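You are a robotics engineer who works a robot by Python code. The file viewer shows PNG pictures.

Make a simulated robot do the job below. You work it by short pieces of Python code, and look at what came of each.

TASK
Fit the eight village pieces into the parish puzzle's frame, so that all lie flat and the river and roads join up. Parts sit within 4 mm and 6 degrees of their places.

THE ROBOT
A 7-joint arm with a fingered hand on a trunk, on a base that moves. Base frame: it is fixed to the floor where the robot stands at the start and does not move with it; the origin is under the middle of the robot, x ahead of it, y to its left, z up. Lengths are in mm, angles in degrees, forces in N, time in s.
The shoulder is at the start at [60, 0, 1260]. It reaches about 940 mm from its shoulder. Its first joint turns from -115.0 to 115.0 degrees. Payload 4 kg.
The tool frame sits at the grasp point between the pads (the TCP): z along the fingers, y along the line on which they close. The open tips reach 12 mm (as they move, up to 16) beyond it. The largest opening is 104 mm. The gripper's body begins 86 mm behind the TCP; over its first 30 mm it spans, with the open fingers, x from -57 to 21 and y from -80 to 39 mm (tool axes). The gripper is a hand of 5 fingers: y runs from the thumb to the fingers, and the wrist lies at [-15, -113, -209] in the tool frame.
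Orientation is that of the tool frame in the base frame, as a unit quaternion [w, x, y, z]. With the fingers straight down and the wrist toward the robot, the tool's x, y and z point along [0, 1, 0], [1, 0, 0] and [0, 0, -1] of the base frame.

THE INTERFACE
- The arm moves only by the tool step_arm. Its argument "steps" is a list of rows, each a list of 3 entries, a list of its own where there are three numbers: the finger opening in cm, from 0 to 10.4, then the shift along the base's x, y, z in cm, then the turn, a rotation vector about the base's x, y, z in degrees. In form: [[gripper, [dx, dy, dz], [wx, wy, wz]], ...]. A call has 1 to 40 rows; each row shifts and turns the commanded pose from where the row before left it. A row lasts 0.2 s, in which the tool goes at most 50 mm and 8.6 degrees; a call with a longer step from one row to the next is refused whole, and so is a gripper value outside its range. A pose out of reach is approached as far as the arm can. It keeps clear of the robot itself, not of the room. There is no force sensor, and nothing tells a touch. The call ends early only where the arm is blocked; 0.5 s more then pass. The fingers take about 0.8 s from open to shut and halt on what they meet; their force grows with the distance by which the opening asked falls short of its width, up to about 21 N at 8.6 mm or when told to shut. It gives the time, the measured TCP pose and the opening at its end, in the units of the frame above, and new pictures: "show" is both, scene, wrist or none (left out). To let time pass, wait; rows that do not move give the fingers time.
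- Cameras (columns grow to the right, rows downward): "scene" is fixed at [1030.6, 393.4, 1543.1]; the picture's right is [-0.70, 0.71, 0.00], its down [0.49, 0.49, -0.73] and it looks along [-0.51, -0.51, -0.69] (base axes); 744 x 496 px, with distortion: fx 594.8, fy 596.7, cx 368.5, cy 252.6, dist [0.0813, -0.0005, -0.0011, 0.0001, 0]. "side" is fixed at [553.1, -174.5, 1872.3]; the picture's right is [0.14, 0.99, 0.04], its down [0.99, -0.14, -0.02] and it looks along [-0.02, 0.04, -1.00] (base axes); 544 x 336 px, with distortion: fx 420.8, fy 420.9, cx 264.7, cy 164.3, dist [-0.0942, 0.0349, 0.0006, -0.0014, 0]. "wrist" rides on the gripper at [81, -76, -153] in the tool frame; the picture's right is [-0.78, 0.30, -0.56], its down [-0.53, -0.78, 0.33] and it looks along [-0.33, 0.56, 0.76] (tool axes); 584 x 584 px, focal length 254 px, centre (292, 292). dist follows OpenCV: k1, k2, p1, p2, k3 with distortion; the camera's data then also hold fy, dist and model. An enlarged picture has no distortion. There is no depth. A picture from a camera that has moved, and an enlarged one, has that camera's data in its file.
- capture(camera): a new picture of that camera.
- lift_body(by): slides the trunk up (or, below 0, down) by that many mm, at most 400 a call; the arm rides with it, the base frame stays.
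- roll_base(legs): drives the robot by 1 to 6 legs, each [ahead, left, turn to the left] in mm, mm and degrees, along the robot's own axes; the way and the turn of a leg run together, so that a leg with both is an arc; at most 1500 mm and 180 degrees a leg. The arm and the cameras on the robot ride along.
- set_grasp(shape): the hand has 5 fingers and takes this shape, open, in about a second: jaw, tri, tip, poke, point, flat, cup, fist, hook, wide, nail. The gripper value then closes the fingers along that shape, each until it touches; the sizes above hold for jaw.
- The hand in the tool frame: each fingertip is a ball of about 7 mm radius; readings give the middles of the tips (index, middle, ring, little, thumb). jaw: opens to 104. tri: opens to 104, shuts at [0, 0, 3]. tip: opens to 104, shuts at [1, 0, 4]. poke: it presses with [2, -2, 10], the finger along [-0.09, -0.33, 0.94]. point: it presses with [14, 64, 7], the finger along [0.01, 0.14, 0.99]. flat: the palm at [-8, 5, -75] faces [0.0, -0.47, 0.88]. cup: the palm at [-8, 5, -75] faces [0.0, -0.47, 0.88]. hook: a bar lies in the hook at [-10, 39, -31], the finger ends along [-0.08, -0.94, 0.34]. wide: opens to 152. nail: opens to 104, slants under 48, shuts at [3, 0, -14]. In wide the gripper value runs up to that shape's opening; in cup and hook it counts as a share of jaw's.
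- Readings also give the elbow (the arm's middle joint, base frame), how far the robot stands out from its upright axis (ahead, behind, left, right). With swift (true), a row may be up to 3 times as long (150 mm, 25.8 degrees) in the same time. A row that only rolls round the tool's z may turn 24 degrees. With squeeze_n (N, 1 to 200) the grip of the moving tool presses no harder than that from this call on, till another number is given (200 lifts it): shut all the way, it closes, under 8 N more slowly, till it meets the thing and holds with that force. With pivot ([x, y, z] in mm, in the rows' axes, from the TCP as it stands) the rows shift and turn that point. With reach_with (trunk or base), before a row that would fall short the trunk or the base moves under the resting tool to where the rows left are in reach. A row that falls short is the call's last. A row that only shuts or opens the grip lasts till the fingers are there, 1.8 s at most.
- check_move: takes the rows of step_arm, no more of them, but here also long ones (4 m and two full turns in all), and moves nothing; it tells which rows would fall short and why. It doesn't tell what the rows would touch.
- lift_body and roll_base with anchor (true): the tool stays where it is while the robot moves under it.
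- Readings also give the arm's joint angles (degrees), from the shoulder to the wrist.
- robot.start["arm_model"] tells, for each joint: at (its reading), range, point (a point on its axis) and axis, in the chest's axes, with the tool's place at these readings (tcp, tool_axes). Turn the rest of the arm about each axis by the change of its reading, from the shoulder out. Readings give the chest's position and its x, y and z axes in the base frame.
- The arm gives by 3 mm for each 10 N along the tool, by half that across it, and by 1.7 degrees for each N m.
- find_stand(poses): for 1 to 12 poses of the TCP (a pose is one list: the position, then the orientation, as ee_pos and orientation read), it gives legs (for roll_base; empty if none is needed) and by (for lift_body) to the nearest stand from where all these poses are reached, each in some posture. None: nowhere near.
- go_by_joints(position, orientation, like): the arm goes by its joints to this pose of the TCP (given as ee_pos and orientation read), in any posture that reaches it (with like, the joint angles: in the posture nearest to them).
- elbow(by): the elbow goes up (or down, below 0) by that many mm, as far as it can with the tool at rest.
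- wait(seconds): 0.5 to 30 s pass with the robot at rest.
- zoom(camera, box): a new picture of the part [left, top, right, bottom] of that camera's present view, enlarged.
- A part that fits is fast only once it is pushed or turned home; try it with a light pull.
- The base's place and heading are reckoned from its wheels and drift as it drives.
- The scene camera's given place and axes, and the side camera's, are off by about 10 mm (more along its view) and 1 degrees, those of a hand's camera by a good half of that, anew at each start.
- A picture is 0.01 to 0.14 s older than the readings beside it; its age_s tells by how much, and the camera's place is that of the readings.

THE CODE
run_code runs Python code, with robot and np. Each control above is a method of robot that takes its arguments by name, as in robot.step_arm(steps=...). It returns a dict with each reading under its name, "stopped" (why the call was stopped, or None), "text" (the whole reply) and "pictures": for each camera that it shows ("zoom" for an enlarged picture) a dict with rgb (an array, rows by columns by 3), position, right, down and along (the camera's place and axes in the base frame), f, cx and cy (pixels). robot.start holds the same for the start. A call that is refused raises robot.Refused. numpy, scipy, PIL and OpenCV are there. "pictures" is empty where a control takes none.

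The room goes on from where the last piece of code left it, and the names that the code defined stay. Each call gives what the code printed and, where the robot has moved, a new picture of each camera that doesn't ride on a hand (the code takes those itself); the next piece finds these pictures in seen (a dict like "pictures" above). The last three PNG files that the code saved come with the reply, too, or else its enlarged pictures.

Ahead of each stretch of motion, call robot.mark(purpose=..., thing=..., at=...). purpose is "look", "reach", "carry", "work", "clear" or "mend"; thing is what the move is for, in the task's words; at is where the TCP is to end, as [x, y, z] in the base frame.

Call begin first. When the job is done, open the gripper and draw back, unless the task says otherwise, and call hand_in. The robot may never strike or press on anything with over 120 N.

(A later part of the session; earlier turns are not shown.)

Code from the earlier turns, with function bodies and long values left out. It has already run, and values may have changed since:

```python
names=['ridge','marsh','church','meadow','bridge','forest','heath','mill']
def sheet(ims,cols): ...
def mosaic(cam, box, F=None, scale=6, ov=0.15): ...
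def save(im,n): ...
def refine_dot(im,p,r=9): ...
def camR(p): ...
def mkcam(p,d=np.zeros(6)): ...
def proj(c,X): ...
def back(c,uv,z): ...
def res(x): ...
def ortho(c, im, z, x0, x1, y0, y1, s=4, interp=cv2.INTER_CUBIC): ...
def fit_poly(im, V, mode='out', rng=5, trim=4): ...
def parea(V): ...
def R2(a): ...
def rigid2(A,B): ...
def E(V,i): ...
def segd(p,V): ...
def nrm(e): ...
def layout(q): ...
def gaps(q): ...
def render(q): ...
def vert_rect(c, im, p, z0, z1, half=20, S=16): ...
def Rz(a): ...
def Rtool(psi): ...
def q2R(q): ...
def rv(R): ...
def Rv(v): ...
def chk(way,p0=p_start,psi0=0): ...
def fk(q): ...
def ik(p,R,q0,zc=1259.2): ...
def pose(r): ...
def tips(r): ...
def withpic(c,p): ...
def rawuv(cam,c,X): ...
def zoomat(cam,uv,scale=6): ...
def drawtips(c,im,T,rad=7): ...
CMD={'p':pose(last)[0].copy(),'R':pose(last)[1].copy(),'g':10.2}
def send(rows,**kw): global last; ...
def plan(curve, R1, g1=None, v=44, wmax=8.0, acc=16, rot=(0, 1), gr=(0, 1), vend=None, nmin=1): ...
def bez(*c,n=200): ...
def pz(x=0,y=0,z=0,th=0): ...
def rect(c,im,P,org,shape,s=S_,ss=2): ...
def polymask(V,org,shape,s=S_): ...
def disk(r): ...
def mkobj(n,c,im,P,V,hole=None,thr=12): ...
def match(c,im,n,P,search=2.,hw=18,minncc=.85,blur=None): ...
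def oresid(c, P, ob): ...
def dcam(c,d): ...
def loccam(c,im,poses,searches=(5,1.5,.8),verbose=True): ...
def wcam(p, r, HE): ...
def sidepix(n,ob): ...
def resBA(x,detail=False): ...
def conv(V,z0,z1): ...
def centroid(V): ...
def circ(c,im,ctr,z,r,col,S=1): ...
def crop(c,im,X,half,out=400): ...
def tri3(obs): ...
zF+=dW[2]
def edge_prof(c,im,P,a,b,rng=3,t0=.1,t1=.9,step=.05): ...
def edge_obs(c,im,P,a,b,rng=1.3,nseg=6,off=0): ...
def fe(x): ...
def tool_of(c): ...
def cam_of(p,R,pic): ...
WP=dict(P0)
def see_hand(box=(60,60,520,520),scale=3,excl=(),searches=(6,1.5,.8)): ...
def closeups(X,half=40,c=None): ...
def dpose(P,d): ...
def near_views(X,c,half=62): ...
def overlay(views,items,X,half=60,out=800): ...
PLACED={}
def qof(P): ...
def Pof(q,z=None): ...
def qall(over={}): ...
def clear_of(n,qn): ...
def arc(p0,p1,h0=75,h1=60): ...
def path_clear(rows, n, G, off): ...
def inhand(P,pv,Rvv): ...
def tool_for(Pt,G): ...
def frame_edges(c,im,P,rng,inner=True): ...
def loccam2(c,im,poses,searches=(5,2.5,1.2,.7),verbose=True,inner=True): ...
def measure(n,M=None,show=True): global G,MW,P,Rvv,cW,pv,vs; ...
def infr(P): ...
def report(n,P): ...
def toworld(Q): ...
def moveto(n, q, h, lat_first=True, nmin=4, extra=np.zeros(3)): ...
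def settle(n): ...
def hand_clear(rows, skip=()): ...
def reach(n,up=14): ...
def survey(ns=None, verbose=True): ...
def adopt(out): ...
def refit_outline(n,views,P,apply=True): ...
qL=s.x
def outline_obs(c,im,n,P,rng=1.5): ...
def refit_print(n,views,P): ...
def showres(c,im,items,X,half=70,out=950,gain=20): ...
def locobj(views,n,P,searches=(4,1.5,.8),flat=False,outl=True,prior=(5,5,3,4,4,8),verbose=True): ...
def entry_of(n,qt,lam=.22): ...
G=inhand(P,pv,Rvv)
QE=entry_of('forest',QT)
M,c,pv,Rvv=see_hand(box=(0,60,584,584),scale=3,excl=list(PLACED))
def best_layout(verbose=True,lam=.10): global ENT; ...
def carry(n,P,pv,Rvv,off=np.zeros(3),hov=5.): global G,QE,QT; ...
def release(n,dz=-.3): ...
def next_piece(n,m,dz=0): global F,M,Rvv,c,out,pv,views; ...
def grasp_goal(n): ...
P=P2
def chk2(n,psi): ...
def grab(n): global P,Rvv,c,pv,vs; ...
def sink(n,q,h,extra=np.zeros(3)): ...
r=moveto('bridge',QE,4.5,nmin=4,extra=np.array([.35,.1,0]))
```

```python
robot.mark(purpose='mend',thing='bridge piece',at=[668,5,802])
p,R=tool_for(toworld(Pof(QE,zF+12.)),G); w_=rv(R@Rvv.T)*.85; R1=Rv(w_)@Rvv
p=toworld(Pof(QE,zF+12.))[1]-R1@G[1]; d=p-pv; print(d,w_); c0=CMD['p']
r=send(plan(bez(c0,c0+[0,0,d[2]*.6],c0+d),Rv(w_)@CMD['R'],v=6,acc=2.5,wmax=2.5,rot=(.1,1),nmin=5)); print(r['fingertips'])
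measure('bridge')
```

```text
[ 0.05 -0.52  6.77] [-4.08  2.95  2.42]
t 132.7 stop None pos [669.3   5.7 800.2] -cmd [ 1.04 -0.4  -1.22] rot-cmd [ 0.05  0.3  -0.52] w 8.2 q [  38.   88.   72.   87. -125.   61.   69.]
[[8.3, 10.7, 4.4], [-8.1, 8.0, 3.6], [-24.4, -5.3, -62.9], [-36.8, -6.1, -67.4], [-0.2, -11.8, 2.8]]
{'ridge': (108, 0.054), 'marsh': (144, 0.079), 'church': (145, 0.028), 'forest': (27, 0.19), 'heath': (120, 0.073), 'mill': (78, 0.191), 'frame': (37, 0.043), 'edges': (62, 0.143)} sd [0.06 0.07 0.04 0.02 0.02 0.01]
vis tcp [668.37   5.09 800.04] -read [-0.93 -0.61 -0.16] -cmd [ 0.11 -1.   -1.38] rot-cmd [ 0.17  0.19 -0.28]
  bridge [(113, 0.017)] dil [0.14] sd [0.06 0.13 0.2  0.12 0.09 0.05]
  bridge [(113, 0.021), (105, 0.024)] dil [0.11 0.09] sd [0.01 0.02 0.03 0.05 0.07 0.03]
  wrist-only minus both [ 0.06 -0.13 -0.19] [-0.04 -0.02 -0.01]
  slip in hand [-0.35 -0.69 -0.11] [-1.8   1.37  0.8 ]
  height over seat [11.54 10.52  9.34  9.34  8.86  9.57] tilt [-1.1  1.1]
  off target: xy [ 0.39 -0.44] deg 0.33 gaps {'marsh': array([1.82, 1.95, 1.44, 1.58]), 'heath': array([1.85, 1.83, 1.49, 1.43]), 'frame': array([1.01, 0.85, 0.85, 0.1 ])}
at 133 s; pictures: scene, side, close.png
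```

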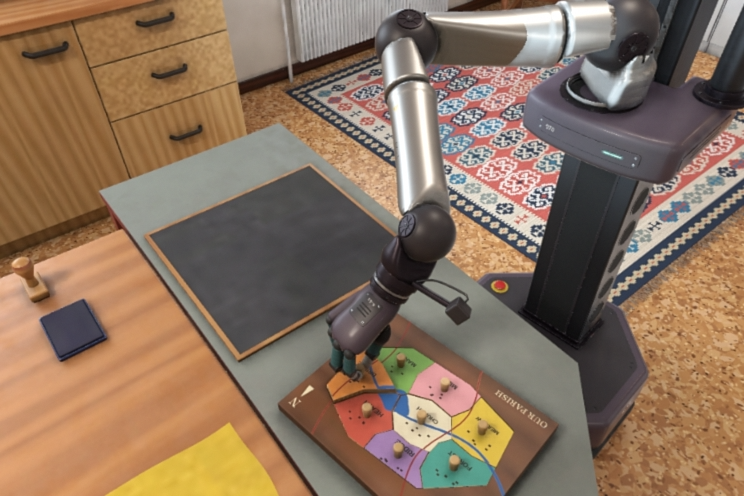

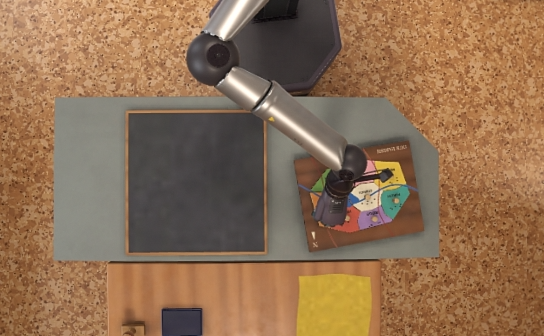

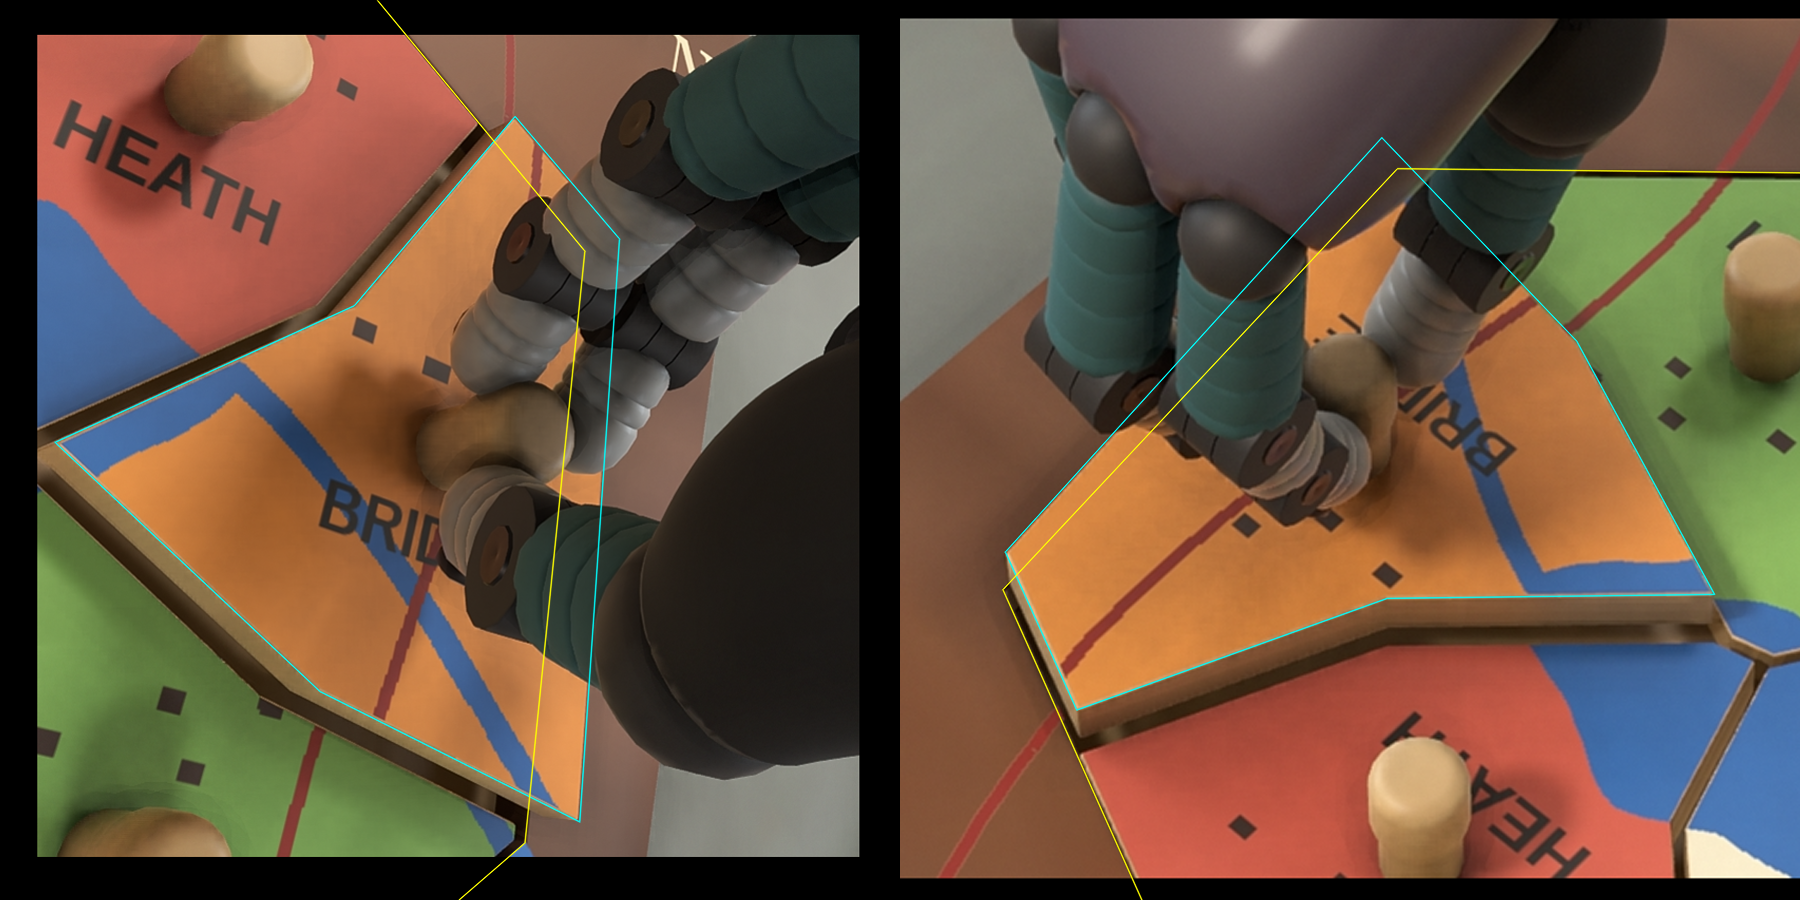

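```python
r=moveto('bridge',QE,9.4,lat_first=False,nmin=4,extra=np.array([.1,0,-.7]))
measure('bridge')
for n in ('heath','marsh'):
    Q,_=locobj([(cW,MW['rgb'])],n,WP[n],(1.5,.8),flat=True,verbose=False); print(n,Q[1]-WP[n][1],rv(Q[0]@WP[n][0].T))
```

```text
shift [-0.65  0.08 -1.32] turn [ 1.1  -1.1  -0.33]
t 133.6 stop None pos [667.7   5.3 799.3] -cmd [ 0.09 -0.87 -0.8 ] rot-cmd [-0.06  0.29 -0.06] w 8.2 q [  39.   88.   72.   88. -126.   60.   70.]
{'ridge': (106, 0.057), 'marsh': (144, 0.075), 'church': (148, 0.027), 'forest': (32, 0.202), 'heath': (117, 0.07), 'mill': (79, 0.172), 'frame': (37, 0.051), 'edges': (63, 0.13)} sd [0.06 0.07 0.03 0.02 0.02 0.01]
vis tcp [667.17   5.06 799.63] -read [-0.53 -0.24  0.33] -cmd [-0.43 -1.12 -0.47] rot-cmd [-0.06  0.42  0.14]
  bridge [(115, 0.018)] dil [0.14] sd [0.07 0.12 0.2  0.11 0.08 0.05]
  bridge [(115, 0.02), (107, 0.024)] dil [0.11 0.09] sd [0.01 0.02 0.03 0.05 0.07 0.03]
  wrist-only minus both [ 0.04 -0.09 -0.14] [-0.04  0.   -0.01]
  slip in hand [-0.01 -0.02 -0.01] [-0.03 -0.01  0.01]
  height over seat [9.93 9.69 9.41 9.44 9.36 9.53] tilt [-0.27  0.22]
  off target: xy [-0.52 -0.21] deg 0.43 gaps {'marsh': array([0.88, 1.09, 0.6 , 0.83]), 'heath': array([2.26, 2.15, 1.48, 1.33]), 'frame': array([1.92, 1.7 , 1.37, 0.46])}
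heath [-0.01  0.05  0.  ] [ 0.    0.   -0.03]
marsh [-0.05  0.04  0.  ] [ 0.    0.   -0.17]
at 134 s; pictures: scene, side, close.png
```

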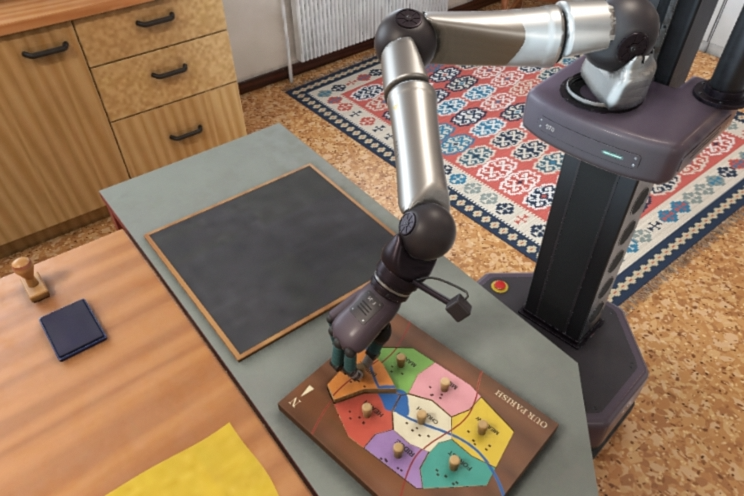

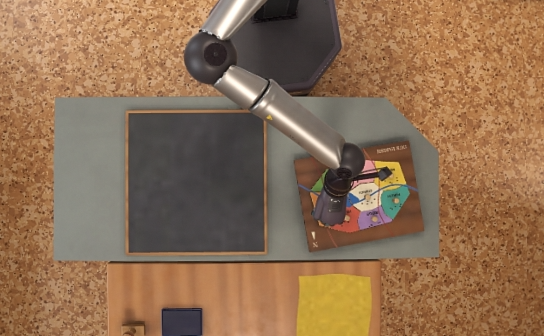

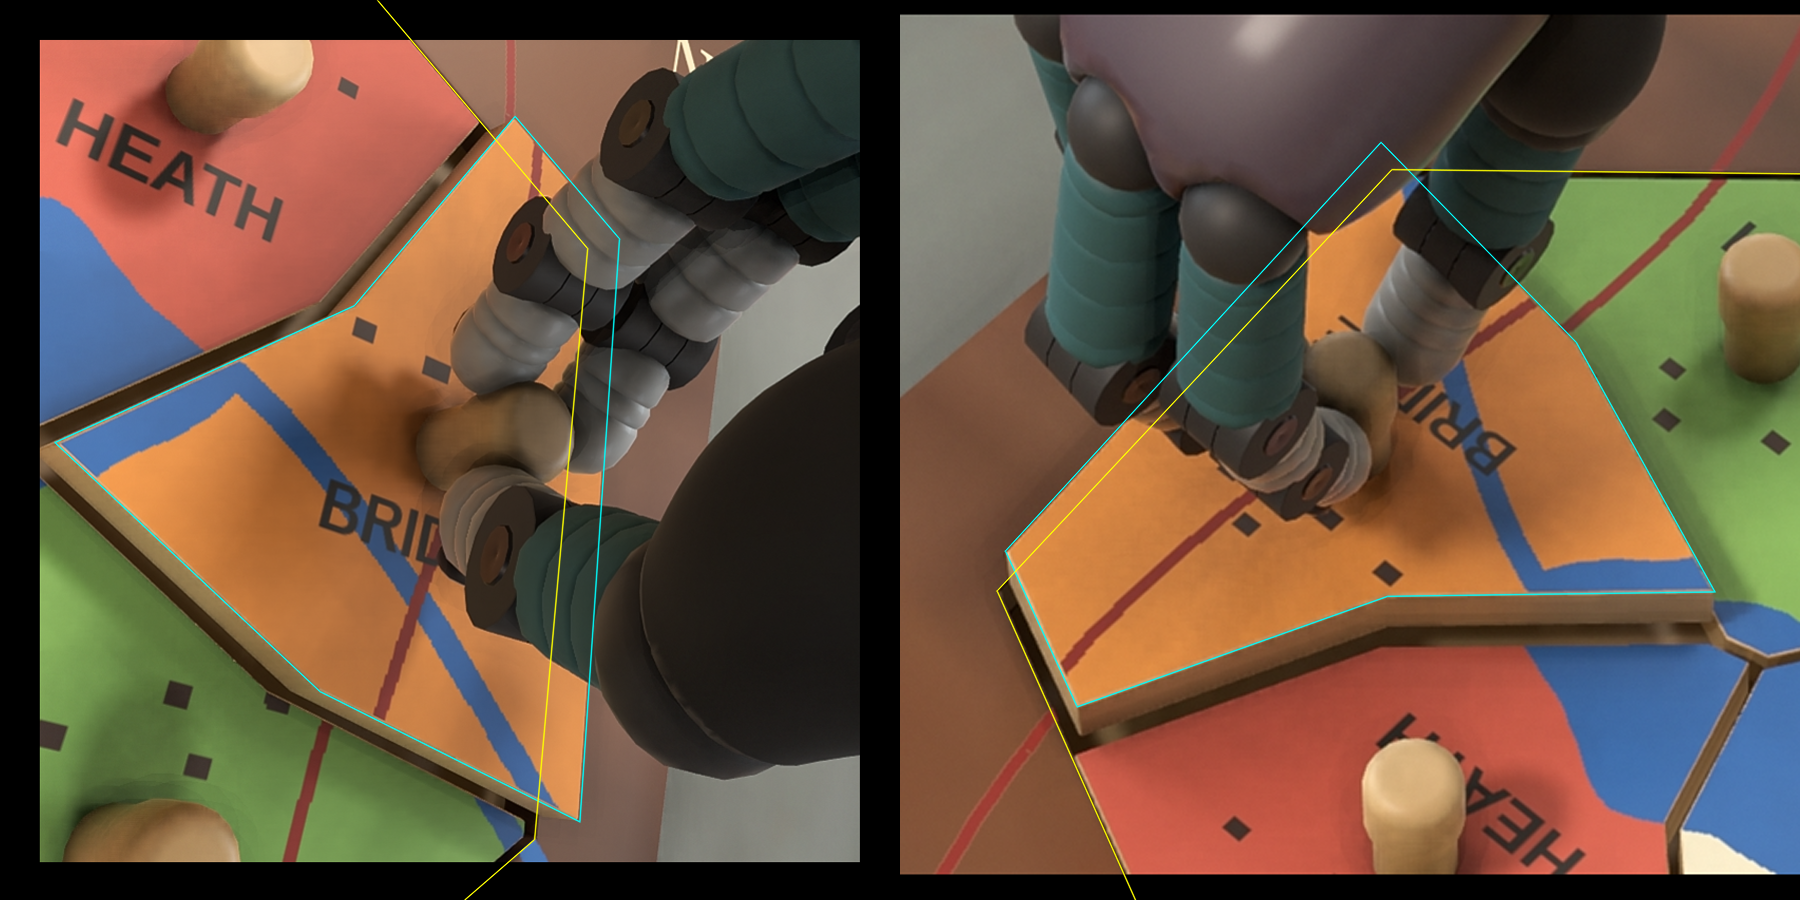

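```python
r=send([[0,[.035,.012,-.05],[0,0,0]],[0,[.02,.006,-.08],[0,0,0]],[0,[0,0,-.09],[0,0,0]],[0,[0,0,-.09],[0,0,0]],[0,[0,0,-.08],[0,0,0]]])
measure('bridge')
```

```text
t 135.2 stop None pos [668.9   7.1 796.2] -cmd [0.74 0.75 0.  ] rot-cmd [ 0.02  0.2  -0.05] w 8.2 q [  39.   89.   72.   88. -126.   60.   70.]
{'ridge': (106, 0.055), 'marsh': (142, 0.073), 'church': (148, 0.028), 'forest': (29, 0.192), 'heath': (119, 0.072), 'mill': (79, 0.19), 'frame': (36, 0.04), 'edges': (60, 0.136)} sd [0.05 0.06 0.03 0.02 0.02 0.01]
vis tcp [667.68   5.69 796.01] -read [-1.22 -1.41 -0.19] -cmd [-0.48 -0.66 -0.18] rot-cmd [0.06 0.39 0.13]
  bridge [(116, 0.018)] dil [0.14] sd [0.07 0.12 0.2  0.11 0.09 0.05]
  bridge [(116, 0.022), (107, 0.025)] dil [0.12 0.1 ] sd [0.01 0.02 0.03 0.05 0.07 0.03]
  wrist-only minus both [ 0.05 -0.08 -0.14] [-0.02 -0.   -0.  ]
  slip in hand [-0.    0.01  0.01] [ 0.   -0.01  0.  ]
  height over seat [6.22 6.07 5.9  5.88 5.79 5.9 ] tilt [-0.15  0.18]
  off target: xy [-0.01  0.47] deg 0.43 gaps {'marsh': array([1.12, 1.32, 1.03, 1.26]), 'heath': array([1.39, 1.29, 0.63, 0.49]), 'frame': array([1.69, 1.48, 1.99, 1.09])}
at 135 s; pictures: scene, side, close.png
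```

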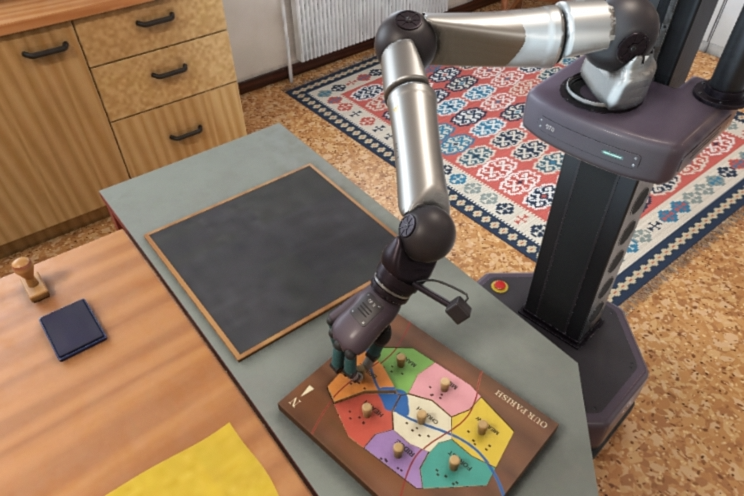

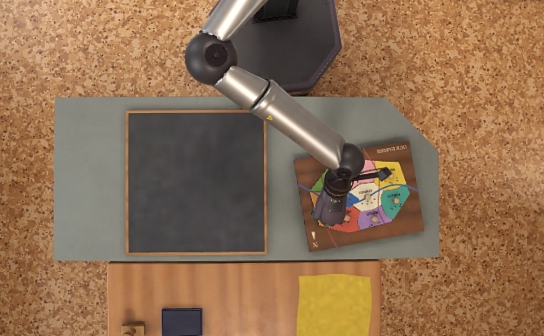

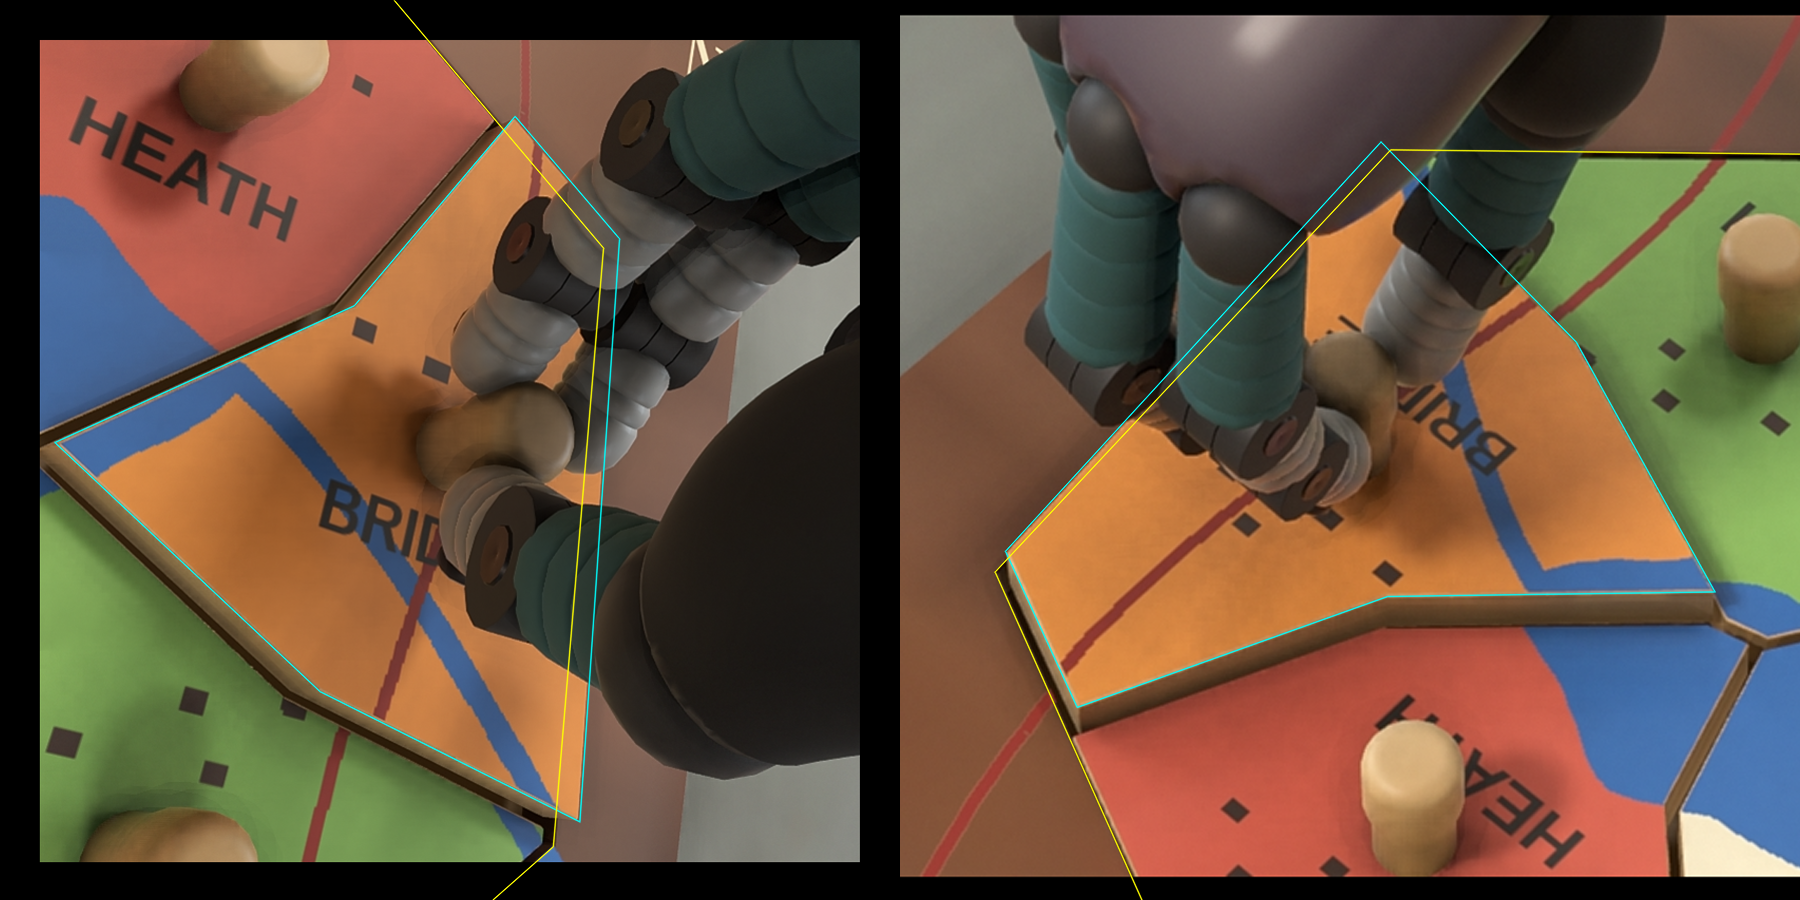

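```python
robot.mark(purpose='carry',thing='bridge piece',at=[668,5,790])
r=send([[0,[0,-.01,-.12],[0,0,0]],[0,[0,-.01,-.2],[0,0,0]],[0,[0,0,-.19],[0,0,0]],[0,[0,0,-.11],[0,0,0]]])
measure('bridge')
```

```text
t 136.3 stop None pos [668.2   5.6 790.2] -cmd [ 0.04 -0.55  0.2 ] rot-cmd [ 0.02  0.2  -0.05] w 8.2 q [  39.   90.   72.   87. -128.   60.   70.]
{'ridge': (103, 0.063), 'marsh': (145, 0.073), 'church': (147, 0.027), 'forest': (23, 0.182), 'heath': (127, 0.089), 'mill': (77, 0.193), 'frame': (37, 0.04), 'edges': (53, 0.105)} sd [0.05 0.06 0.03 0.02 0.02 0.01]
vis tcp [666.95   4.37 789.81] -read [-1.25 -1.23 -0.39] -cmd [-1.21 -1.78 -0.18] rot-cmd [0.06 0.35 0.12]
  bridge [(116, 0.021)] dil [0.14] sd [0.07 0.12 0.19 0.11 0.09 0.05]
  bridge [(116, 0.025), (107, 0.049)] dil [0.12 0.06] sd [0.02 0.02 0.03 0.05 0.08 0.03]
  wrist-only minus both [ 0.06 -0.09 -0.18] [-0.01  0.02 -0.  ]
  slip in hand [0.07 0.05 0.18] [ 0.15 -0.13 -0.12]
  height over seat [-0.03 -0.03 -0.03 -0.03 -0.03 -0.03] tilt [ 0. -0.]
  off target: xy [-0.65 -0.79] deg 0.3 gaps {'marsh': array([1.1 , 1.2 , 0.59, 0.71]), 'heath': array([2.59, 2.59, 2.03, 1.99]), 'frame': array([1.75, 1.6 , 0.75, 0.05])}
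at 136 s; pictures: scene, side, close.png
```

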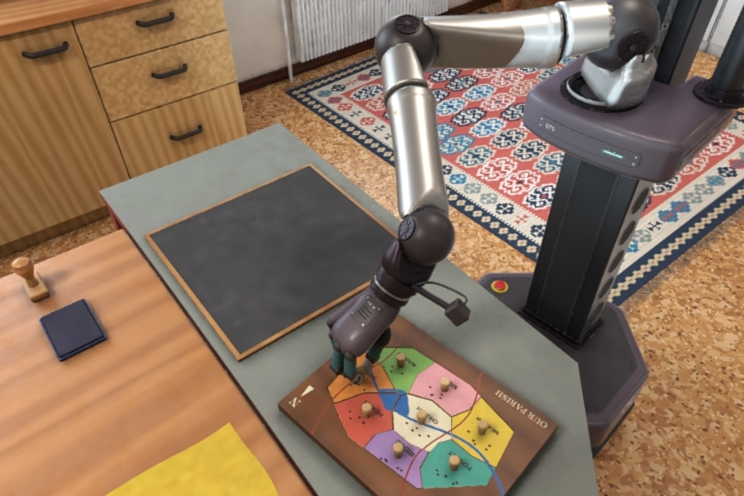

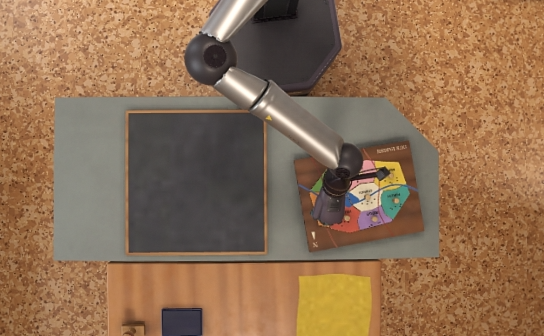

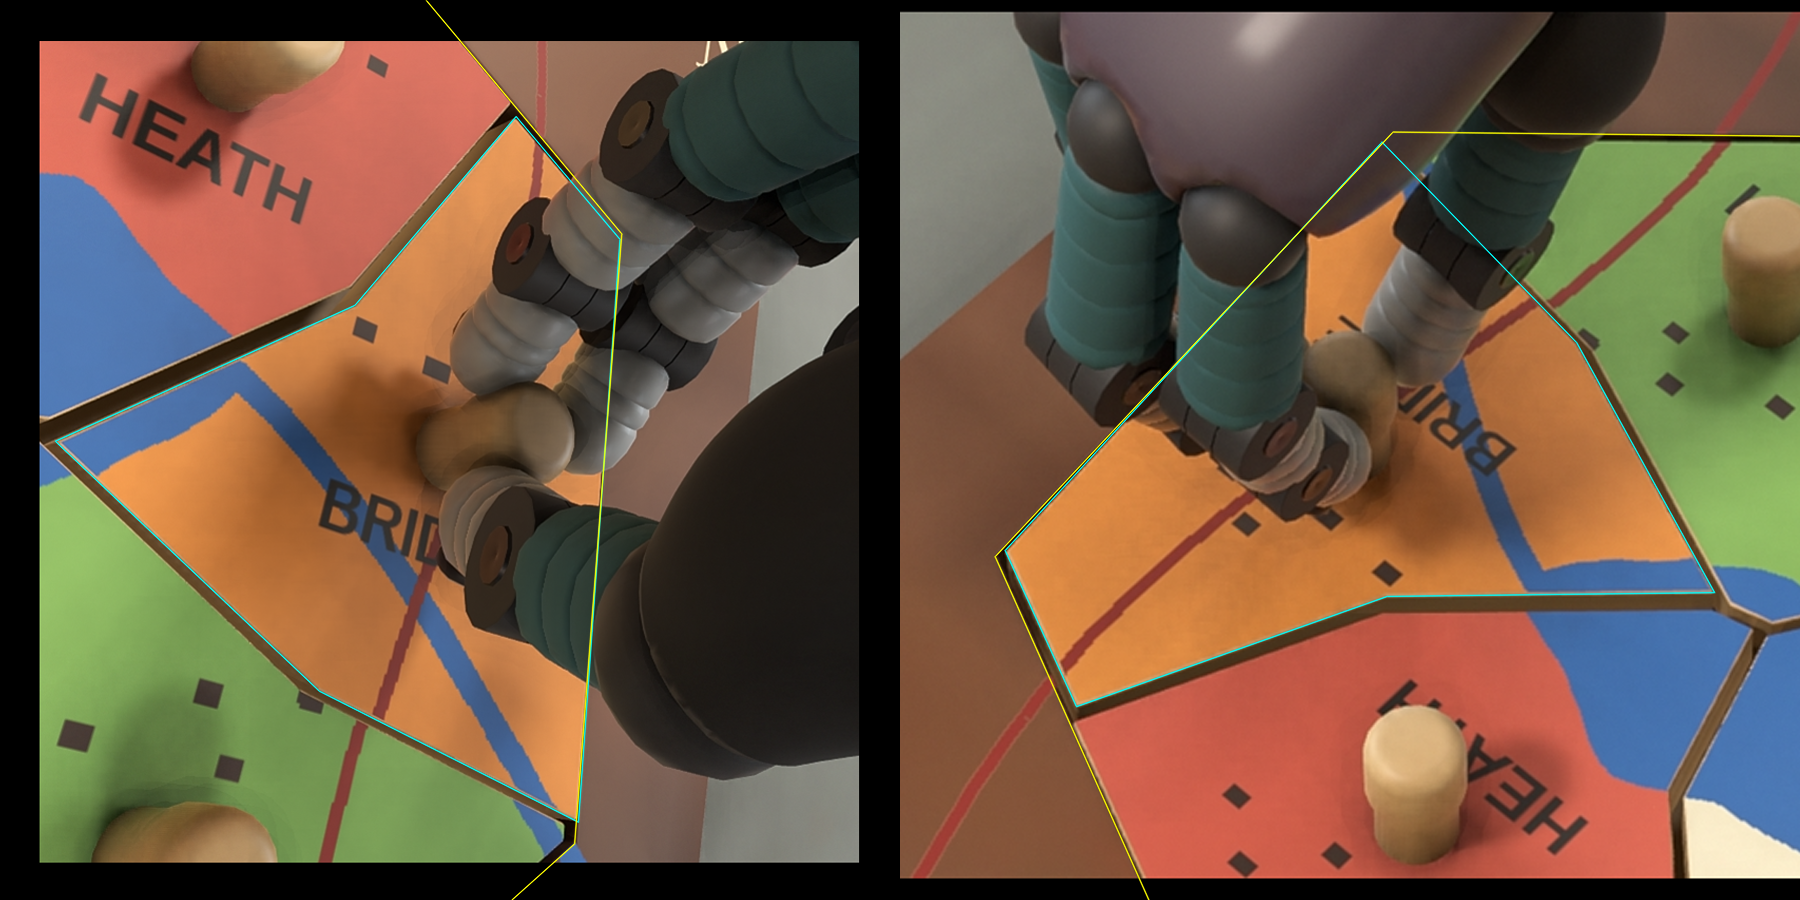

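```python
goal=np.array([500,-180,930.])
robot.mark(purpose='clear',thing='bridge piece',at=[500,-180,930])
r=send([[1.1,[0,0,0],[0,0,0]],[1.8,[0,0,0],[0,0,0]],[2.6,[0,0,0],[0,0,0]]]); measure('bridge',show=False); settle('bridge')
c0=CMD['p'].copy()
rows=plan(bez(c0,c0+[0,0,70],c0+[0,0,135],goal),Rtool(-10),8.0,rot=(.15,.95),gr=(.2,.9))
hc=hand_clear(rows); t=robot.check_move(steps=rows)['text'].split('\n')[0]; print(len(rows),hc,t); assert hc>2.5 and t.startswith('every')
r=send(rows)
views,F,out=survey(); adopt(out)
for k,n in enumerate(names):
    d=PLACED[n]-qL[3*k:3*k+3]; print(n,'off its place: %.2f mm, %.2f deg'%(np.linalg.norm(d[1:]),(np.degrees(d[0])+180)%360-180))
save(views[1][1],'final_scene.png')
```

```text
t 137.9 stop None pos [668.    5.5 789.8] -cmd [-0.16 -0.65 -0.2 ] rot-cmd [ 0.02  0.2  -0.05] w 27.9 q [  39.   90.   72.   87. -128.   60.   70.]
{'ridge': (102, 0.054), 'marsh': (146, 0.068), 'church': (147, 0.029), 'forest': (23, 0.177), 'heath': (127, 0.082), 'mill': (77, 0.195), 'frame': (30, 0.028), 'edges': (53, 0.151)} sd [0.05 0.06 0.03 0.02 0.02 0.01]
vis tcp [666.79   4.33 789.35] -read [-1.21 -1.17 -0.45] -cmd [-1.36 -1.83 -0.65] rot-cmd [0.08 0.39 0.13]
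  bridge [(109, 0.038)] dil [0.2] sd [0.08 0.13 0.21 0.14 0.12 0.05]
  bridge [(110, 0.03), (99, 0.046)] dil [0.14 0.06] sd [0.02 0.02 0.03 0.06 0.09 0.04]
  wrist-only minus both [ 0.16 -0.27 -0.44] [-0.26 -0.02 -0.04]
  slip in hand [0.05 0.09 0.47] [-0.04 -0.08  0.  ]
  height over seat [-0.03 -0.05 -0.06 -0.02  0.01  0.01] tilt [-0.02 -0.03]
  off target: xy [-0.77 -0.74] deg 0.31 gaps {'marsh': array([0.97, 1.08, 0.47, 0.6 ]), 'heath': array([2.65, 2.64, 2.03, 1.98]), 'frame': array([1.87, 1.72, 0.81, 0.1 ])}
11 6.2904213625485745 every row is in reach
t 140.9 stop None pos [ 499.2 -180.2  929.3] -cmd [-0.8 -0.2 -0.7] rot-cmd [-0.07  0.09 -0.39] w 78.2 q [  87.   77.   88.  116. -107.   55.   50.]
frame moved [-0.02  0.02  0.  ] 0.012
ridge moved [0.   0.   0.06] [-0.04 -0.01  0.  ] height 0.03 0.1
forest moved [ 0.   -0.    0.17] [-0.23  0.1  -0.  ] height 0.0 0.34
meadow moved [-0.    0.    0.02] [-0.06  0.17 -0.  ] height -0.11 0.18
mill moved [ 0.    0.   -0.09] [ 0.11 -0.2  -0.01] height -0.27 0.08
church moved [-0.    0.   -0.05] [-0.   -0.13 -0.  ] height -0.14 0.03
heath moved [-0.03  0.05  0.  ] [-0.06 -0.02 -0.01] height -0.04 0.06
marsh moved [-0.08  0.02 -0.1 ] [ 0.   -0.01 -0.2 ] height -0.11 -0.08
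bridge moved [-0.03 -0.03 -0.01] [ 0.07 -0.05 -0.02] height -0.19 -0.06
ridge off its place: 0.49 mm, 0.01 deg
marsh off its place: 1.37 mm, -0.03 deg
church off its place: 1.35 mm, 0.34 deg
meadow off its place: 1.13 mm, -0.04 deg
bridge off its place: 1.39 mm, 0.28 deg
forest off its place: 1.09 mm, 0.01 deg
heath off its place: 0.71 mm, 0.09 deg
mill off its place: 1.12 mm, -0.20 deg
at 141 s; pictures: scene, side, top.png, final_scene.png
```

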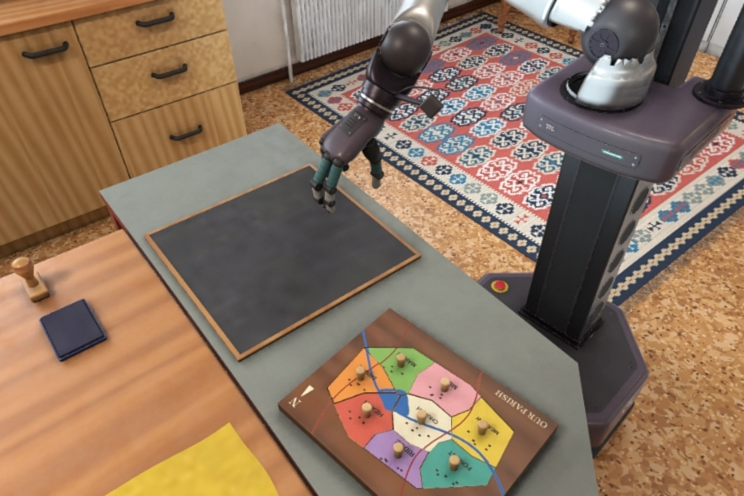

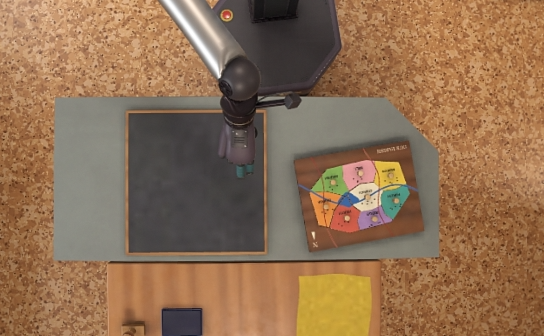

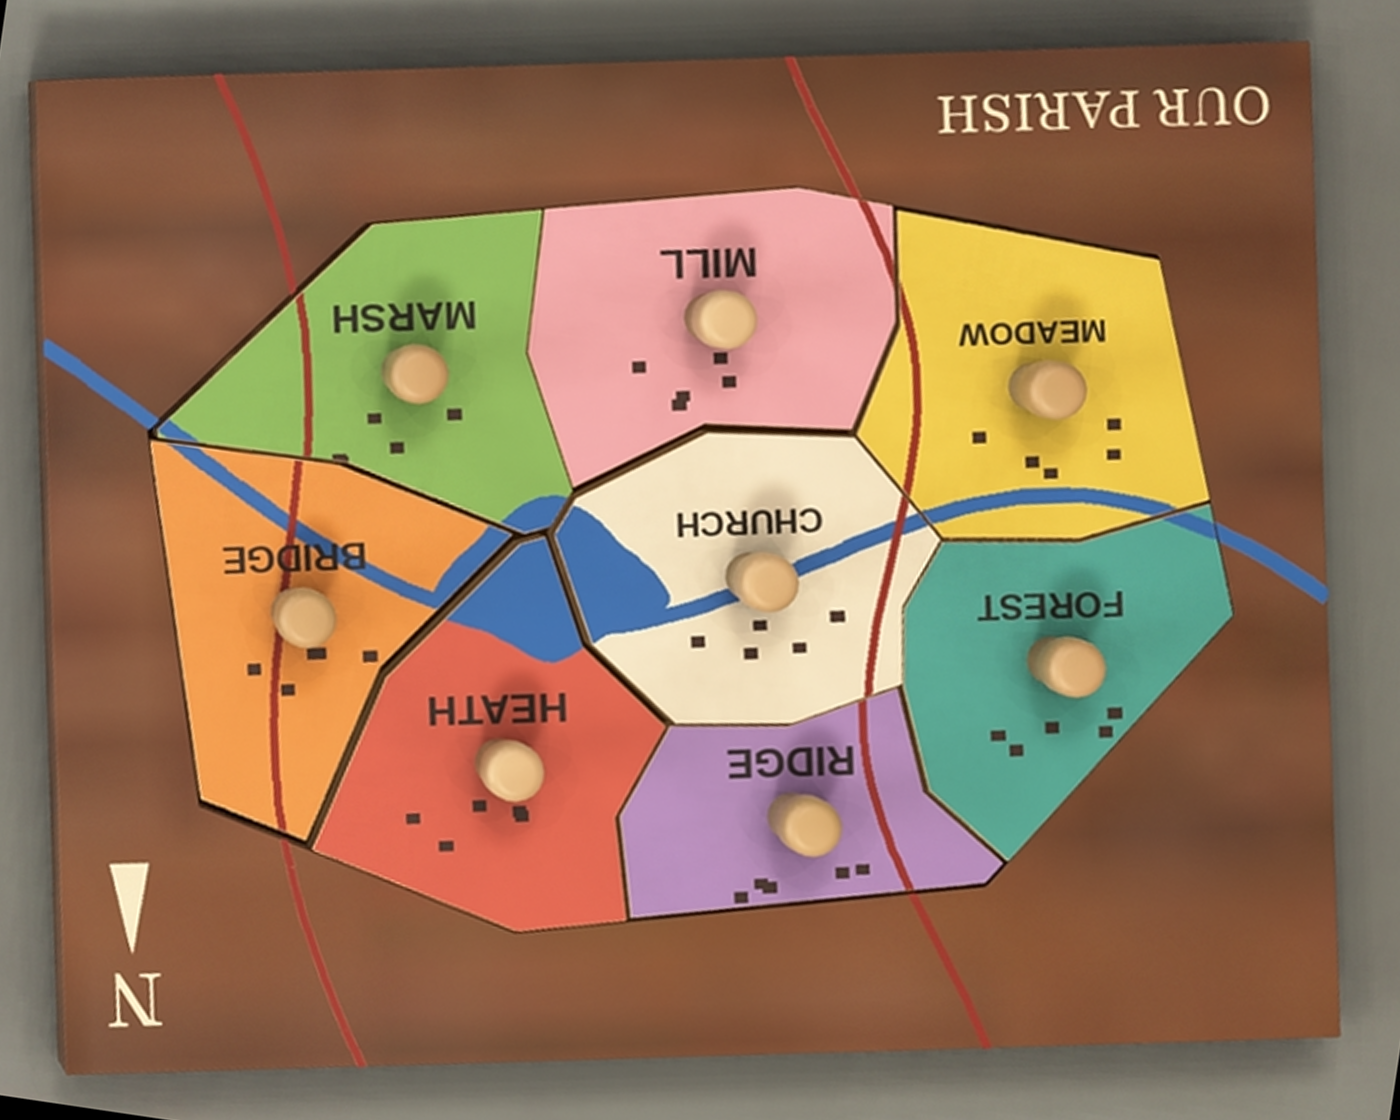

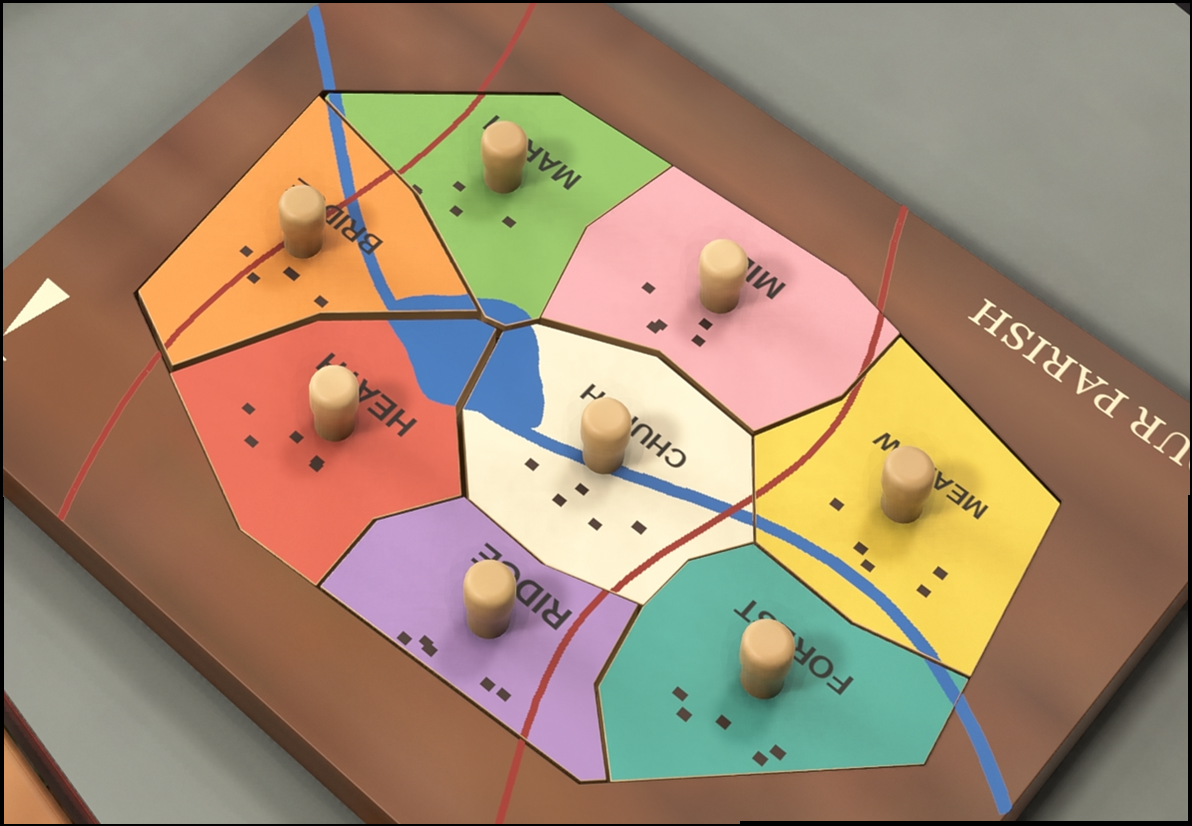

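Request:
hand_in()

```text
Handed in.
```

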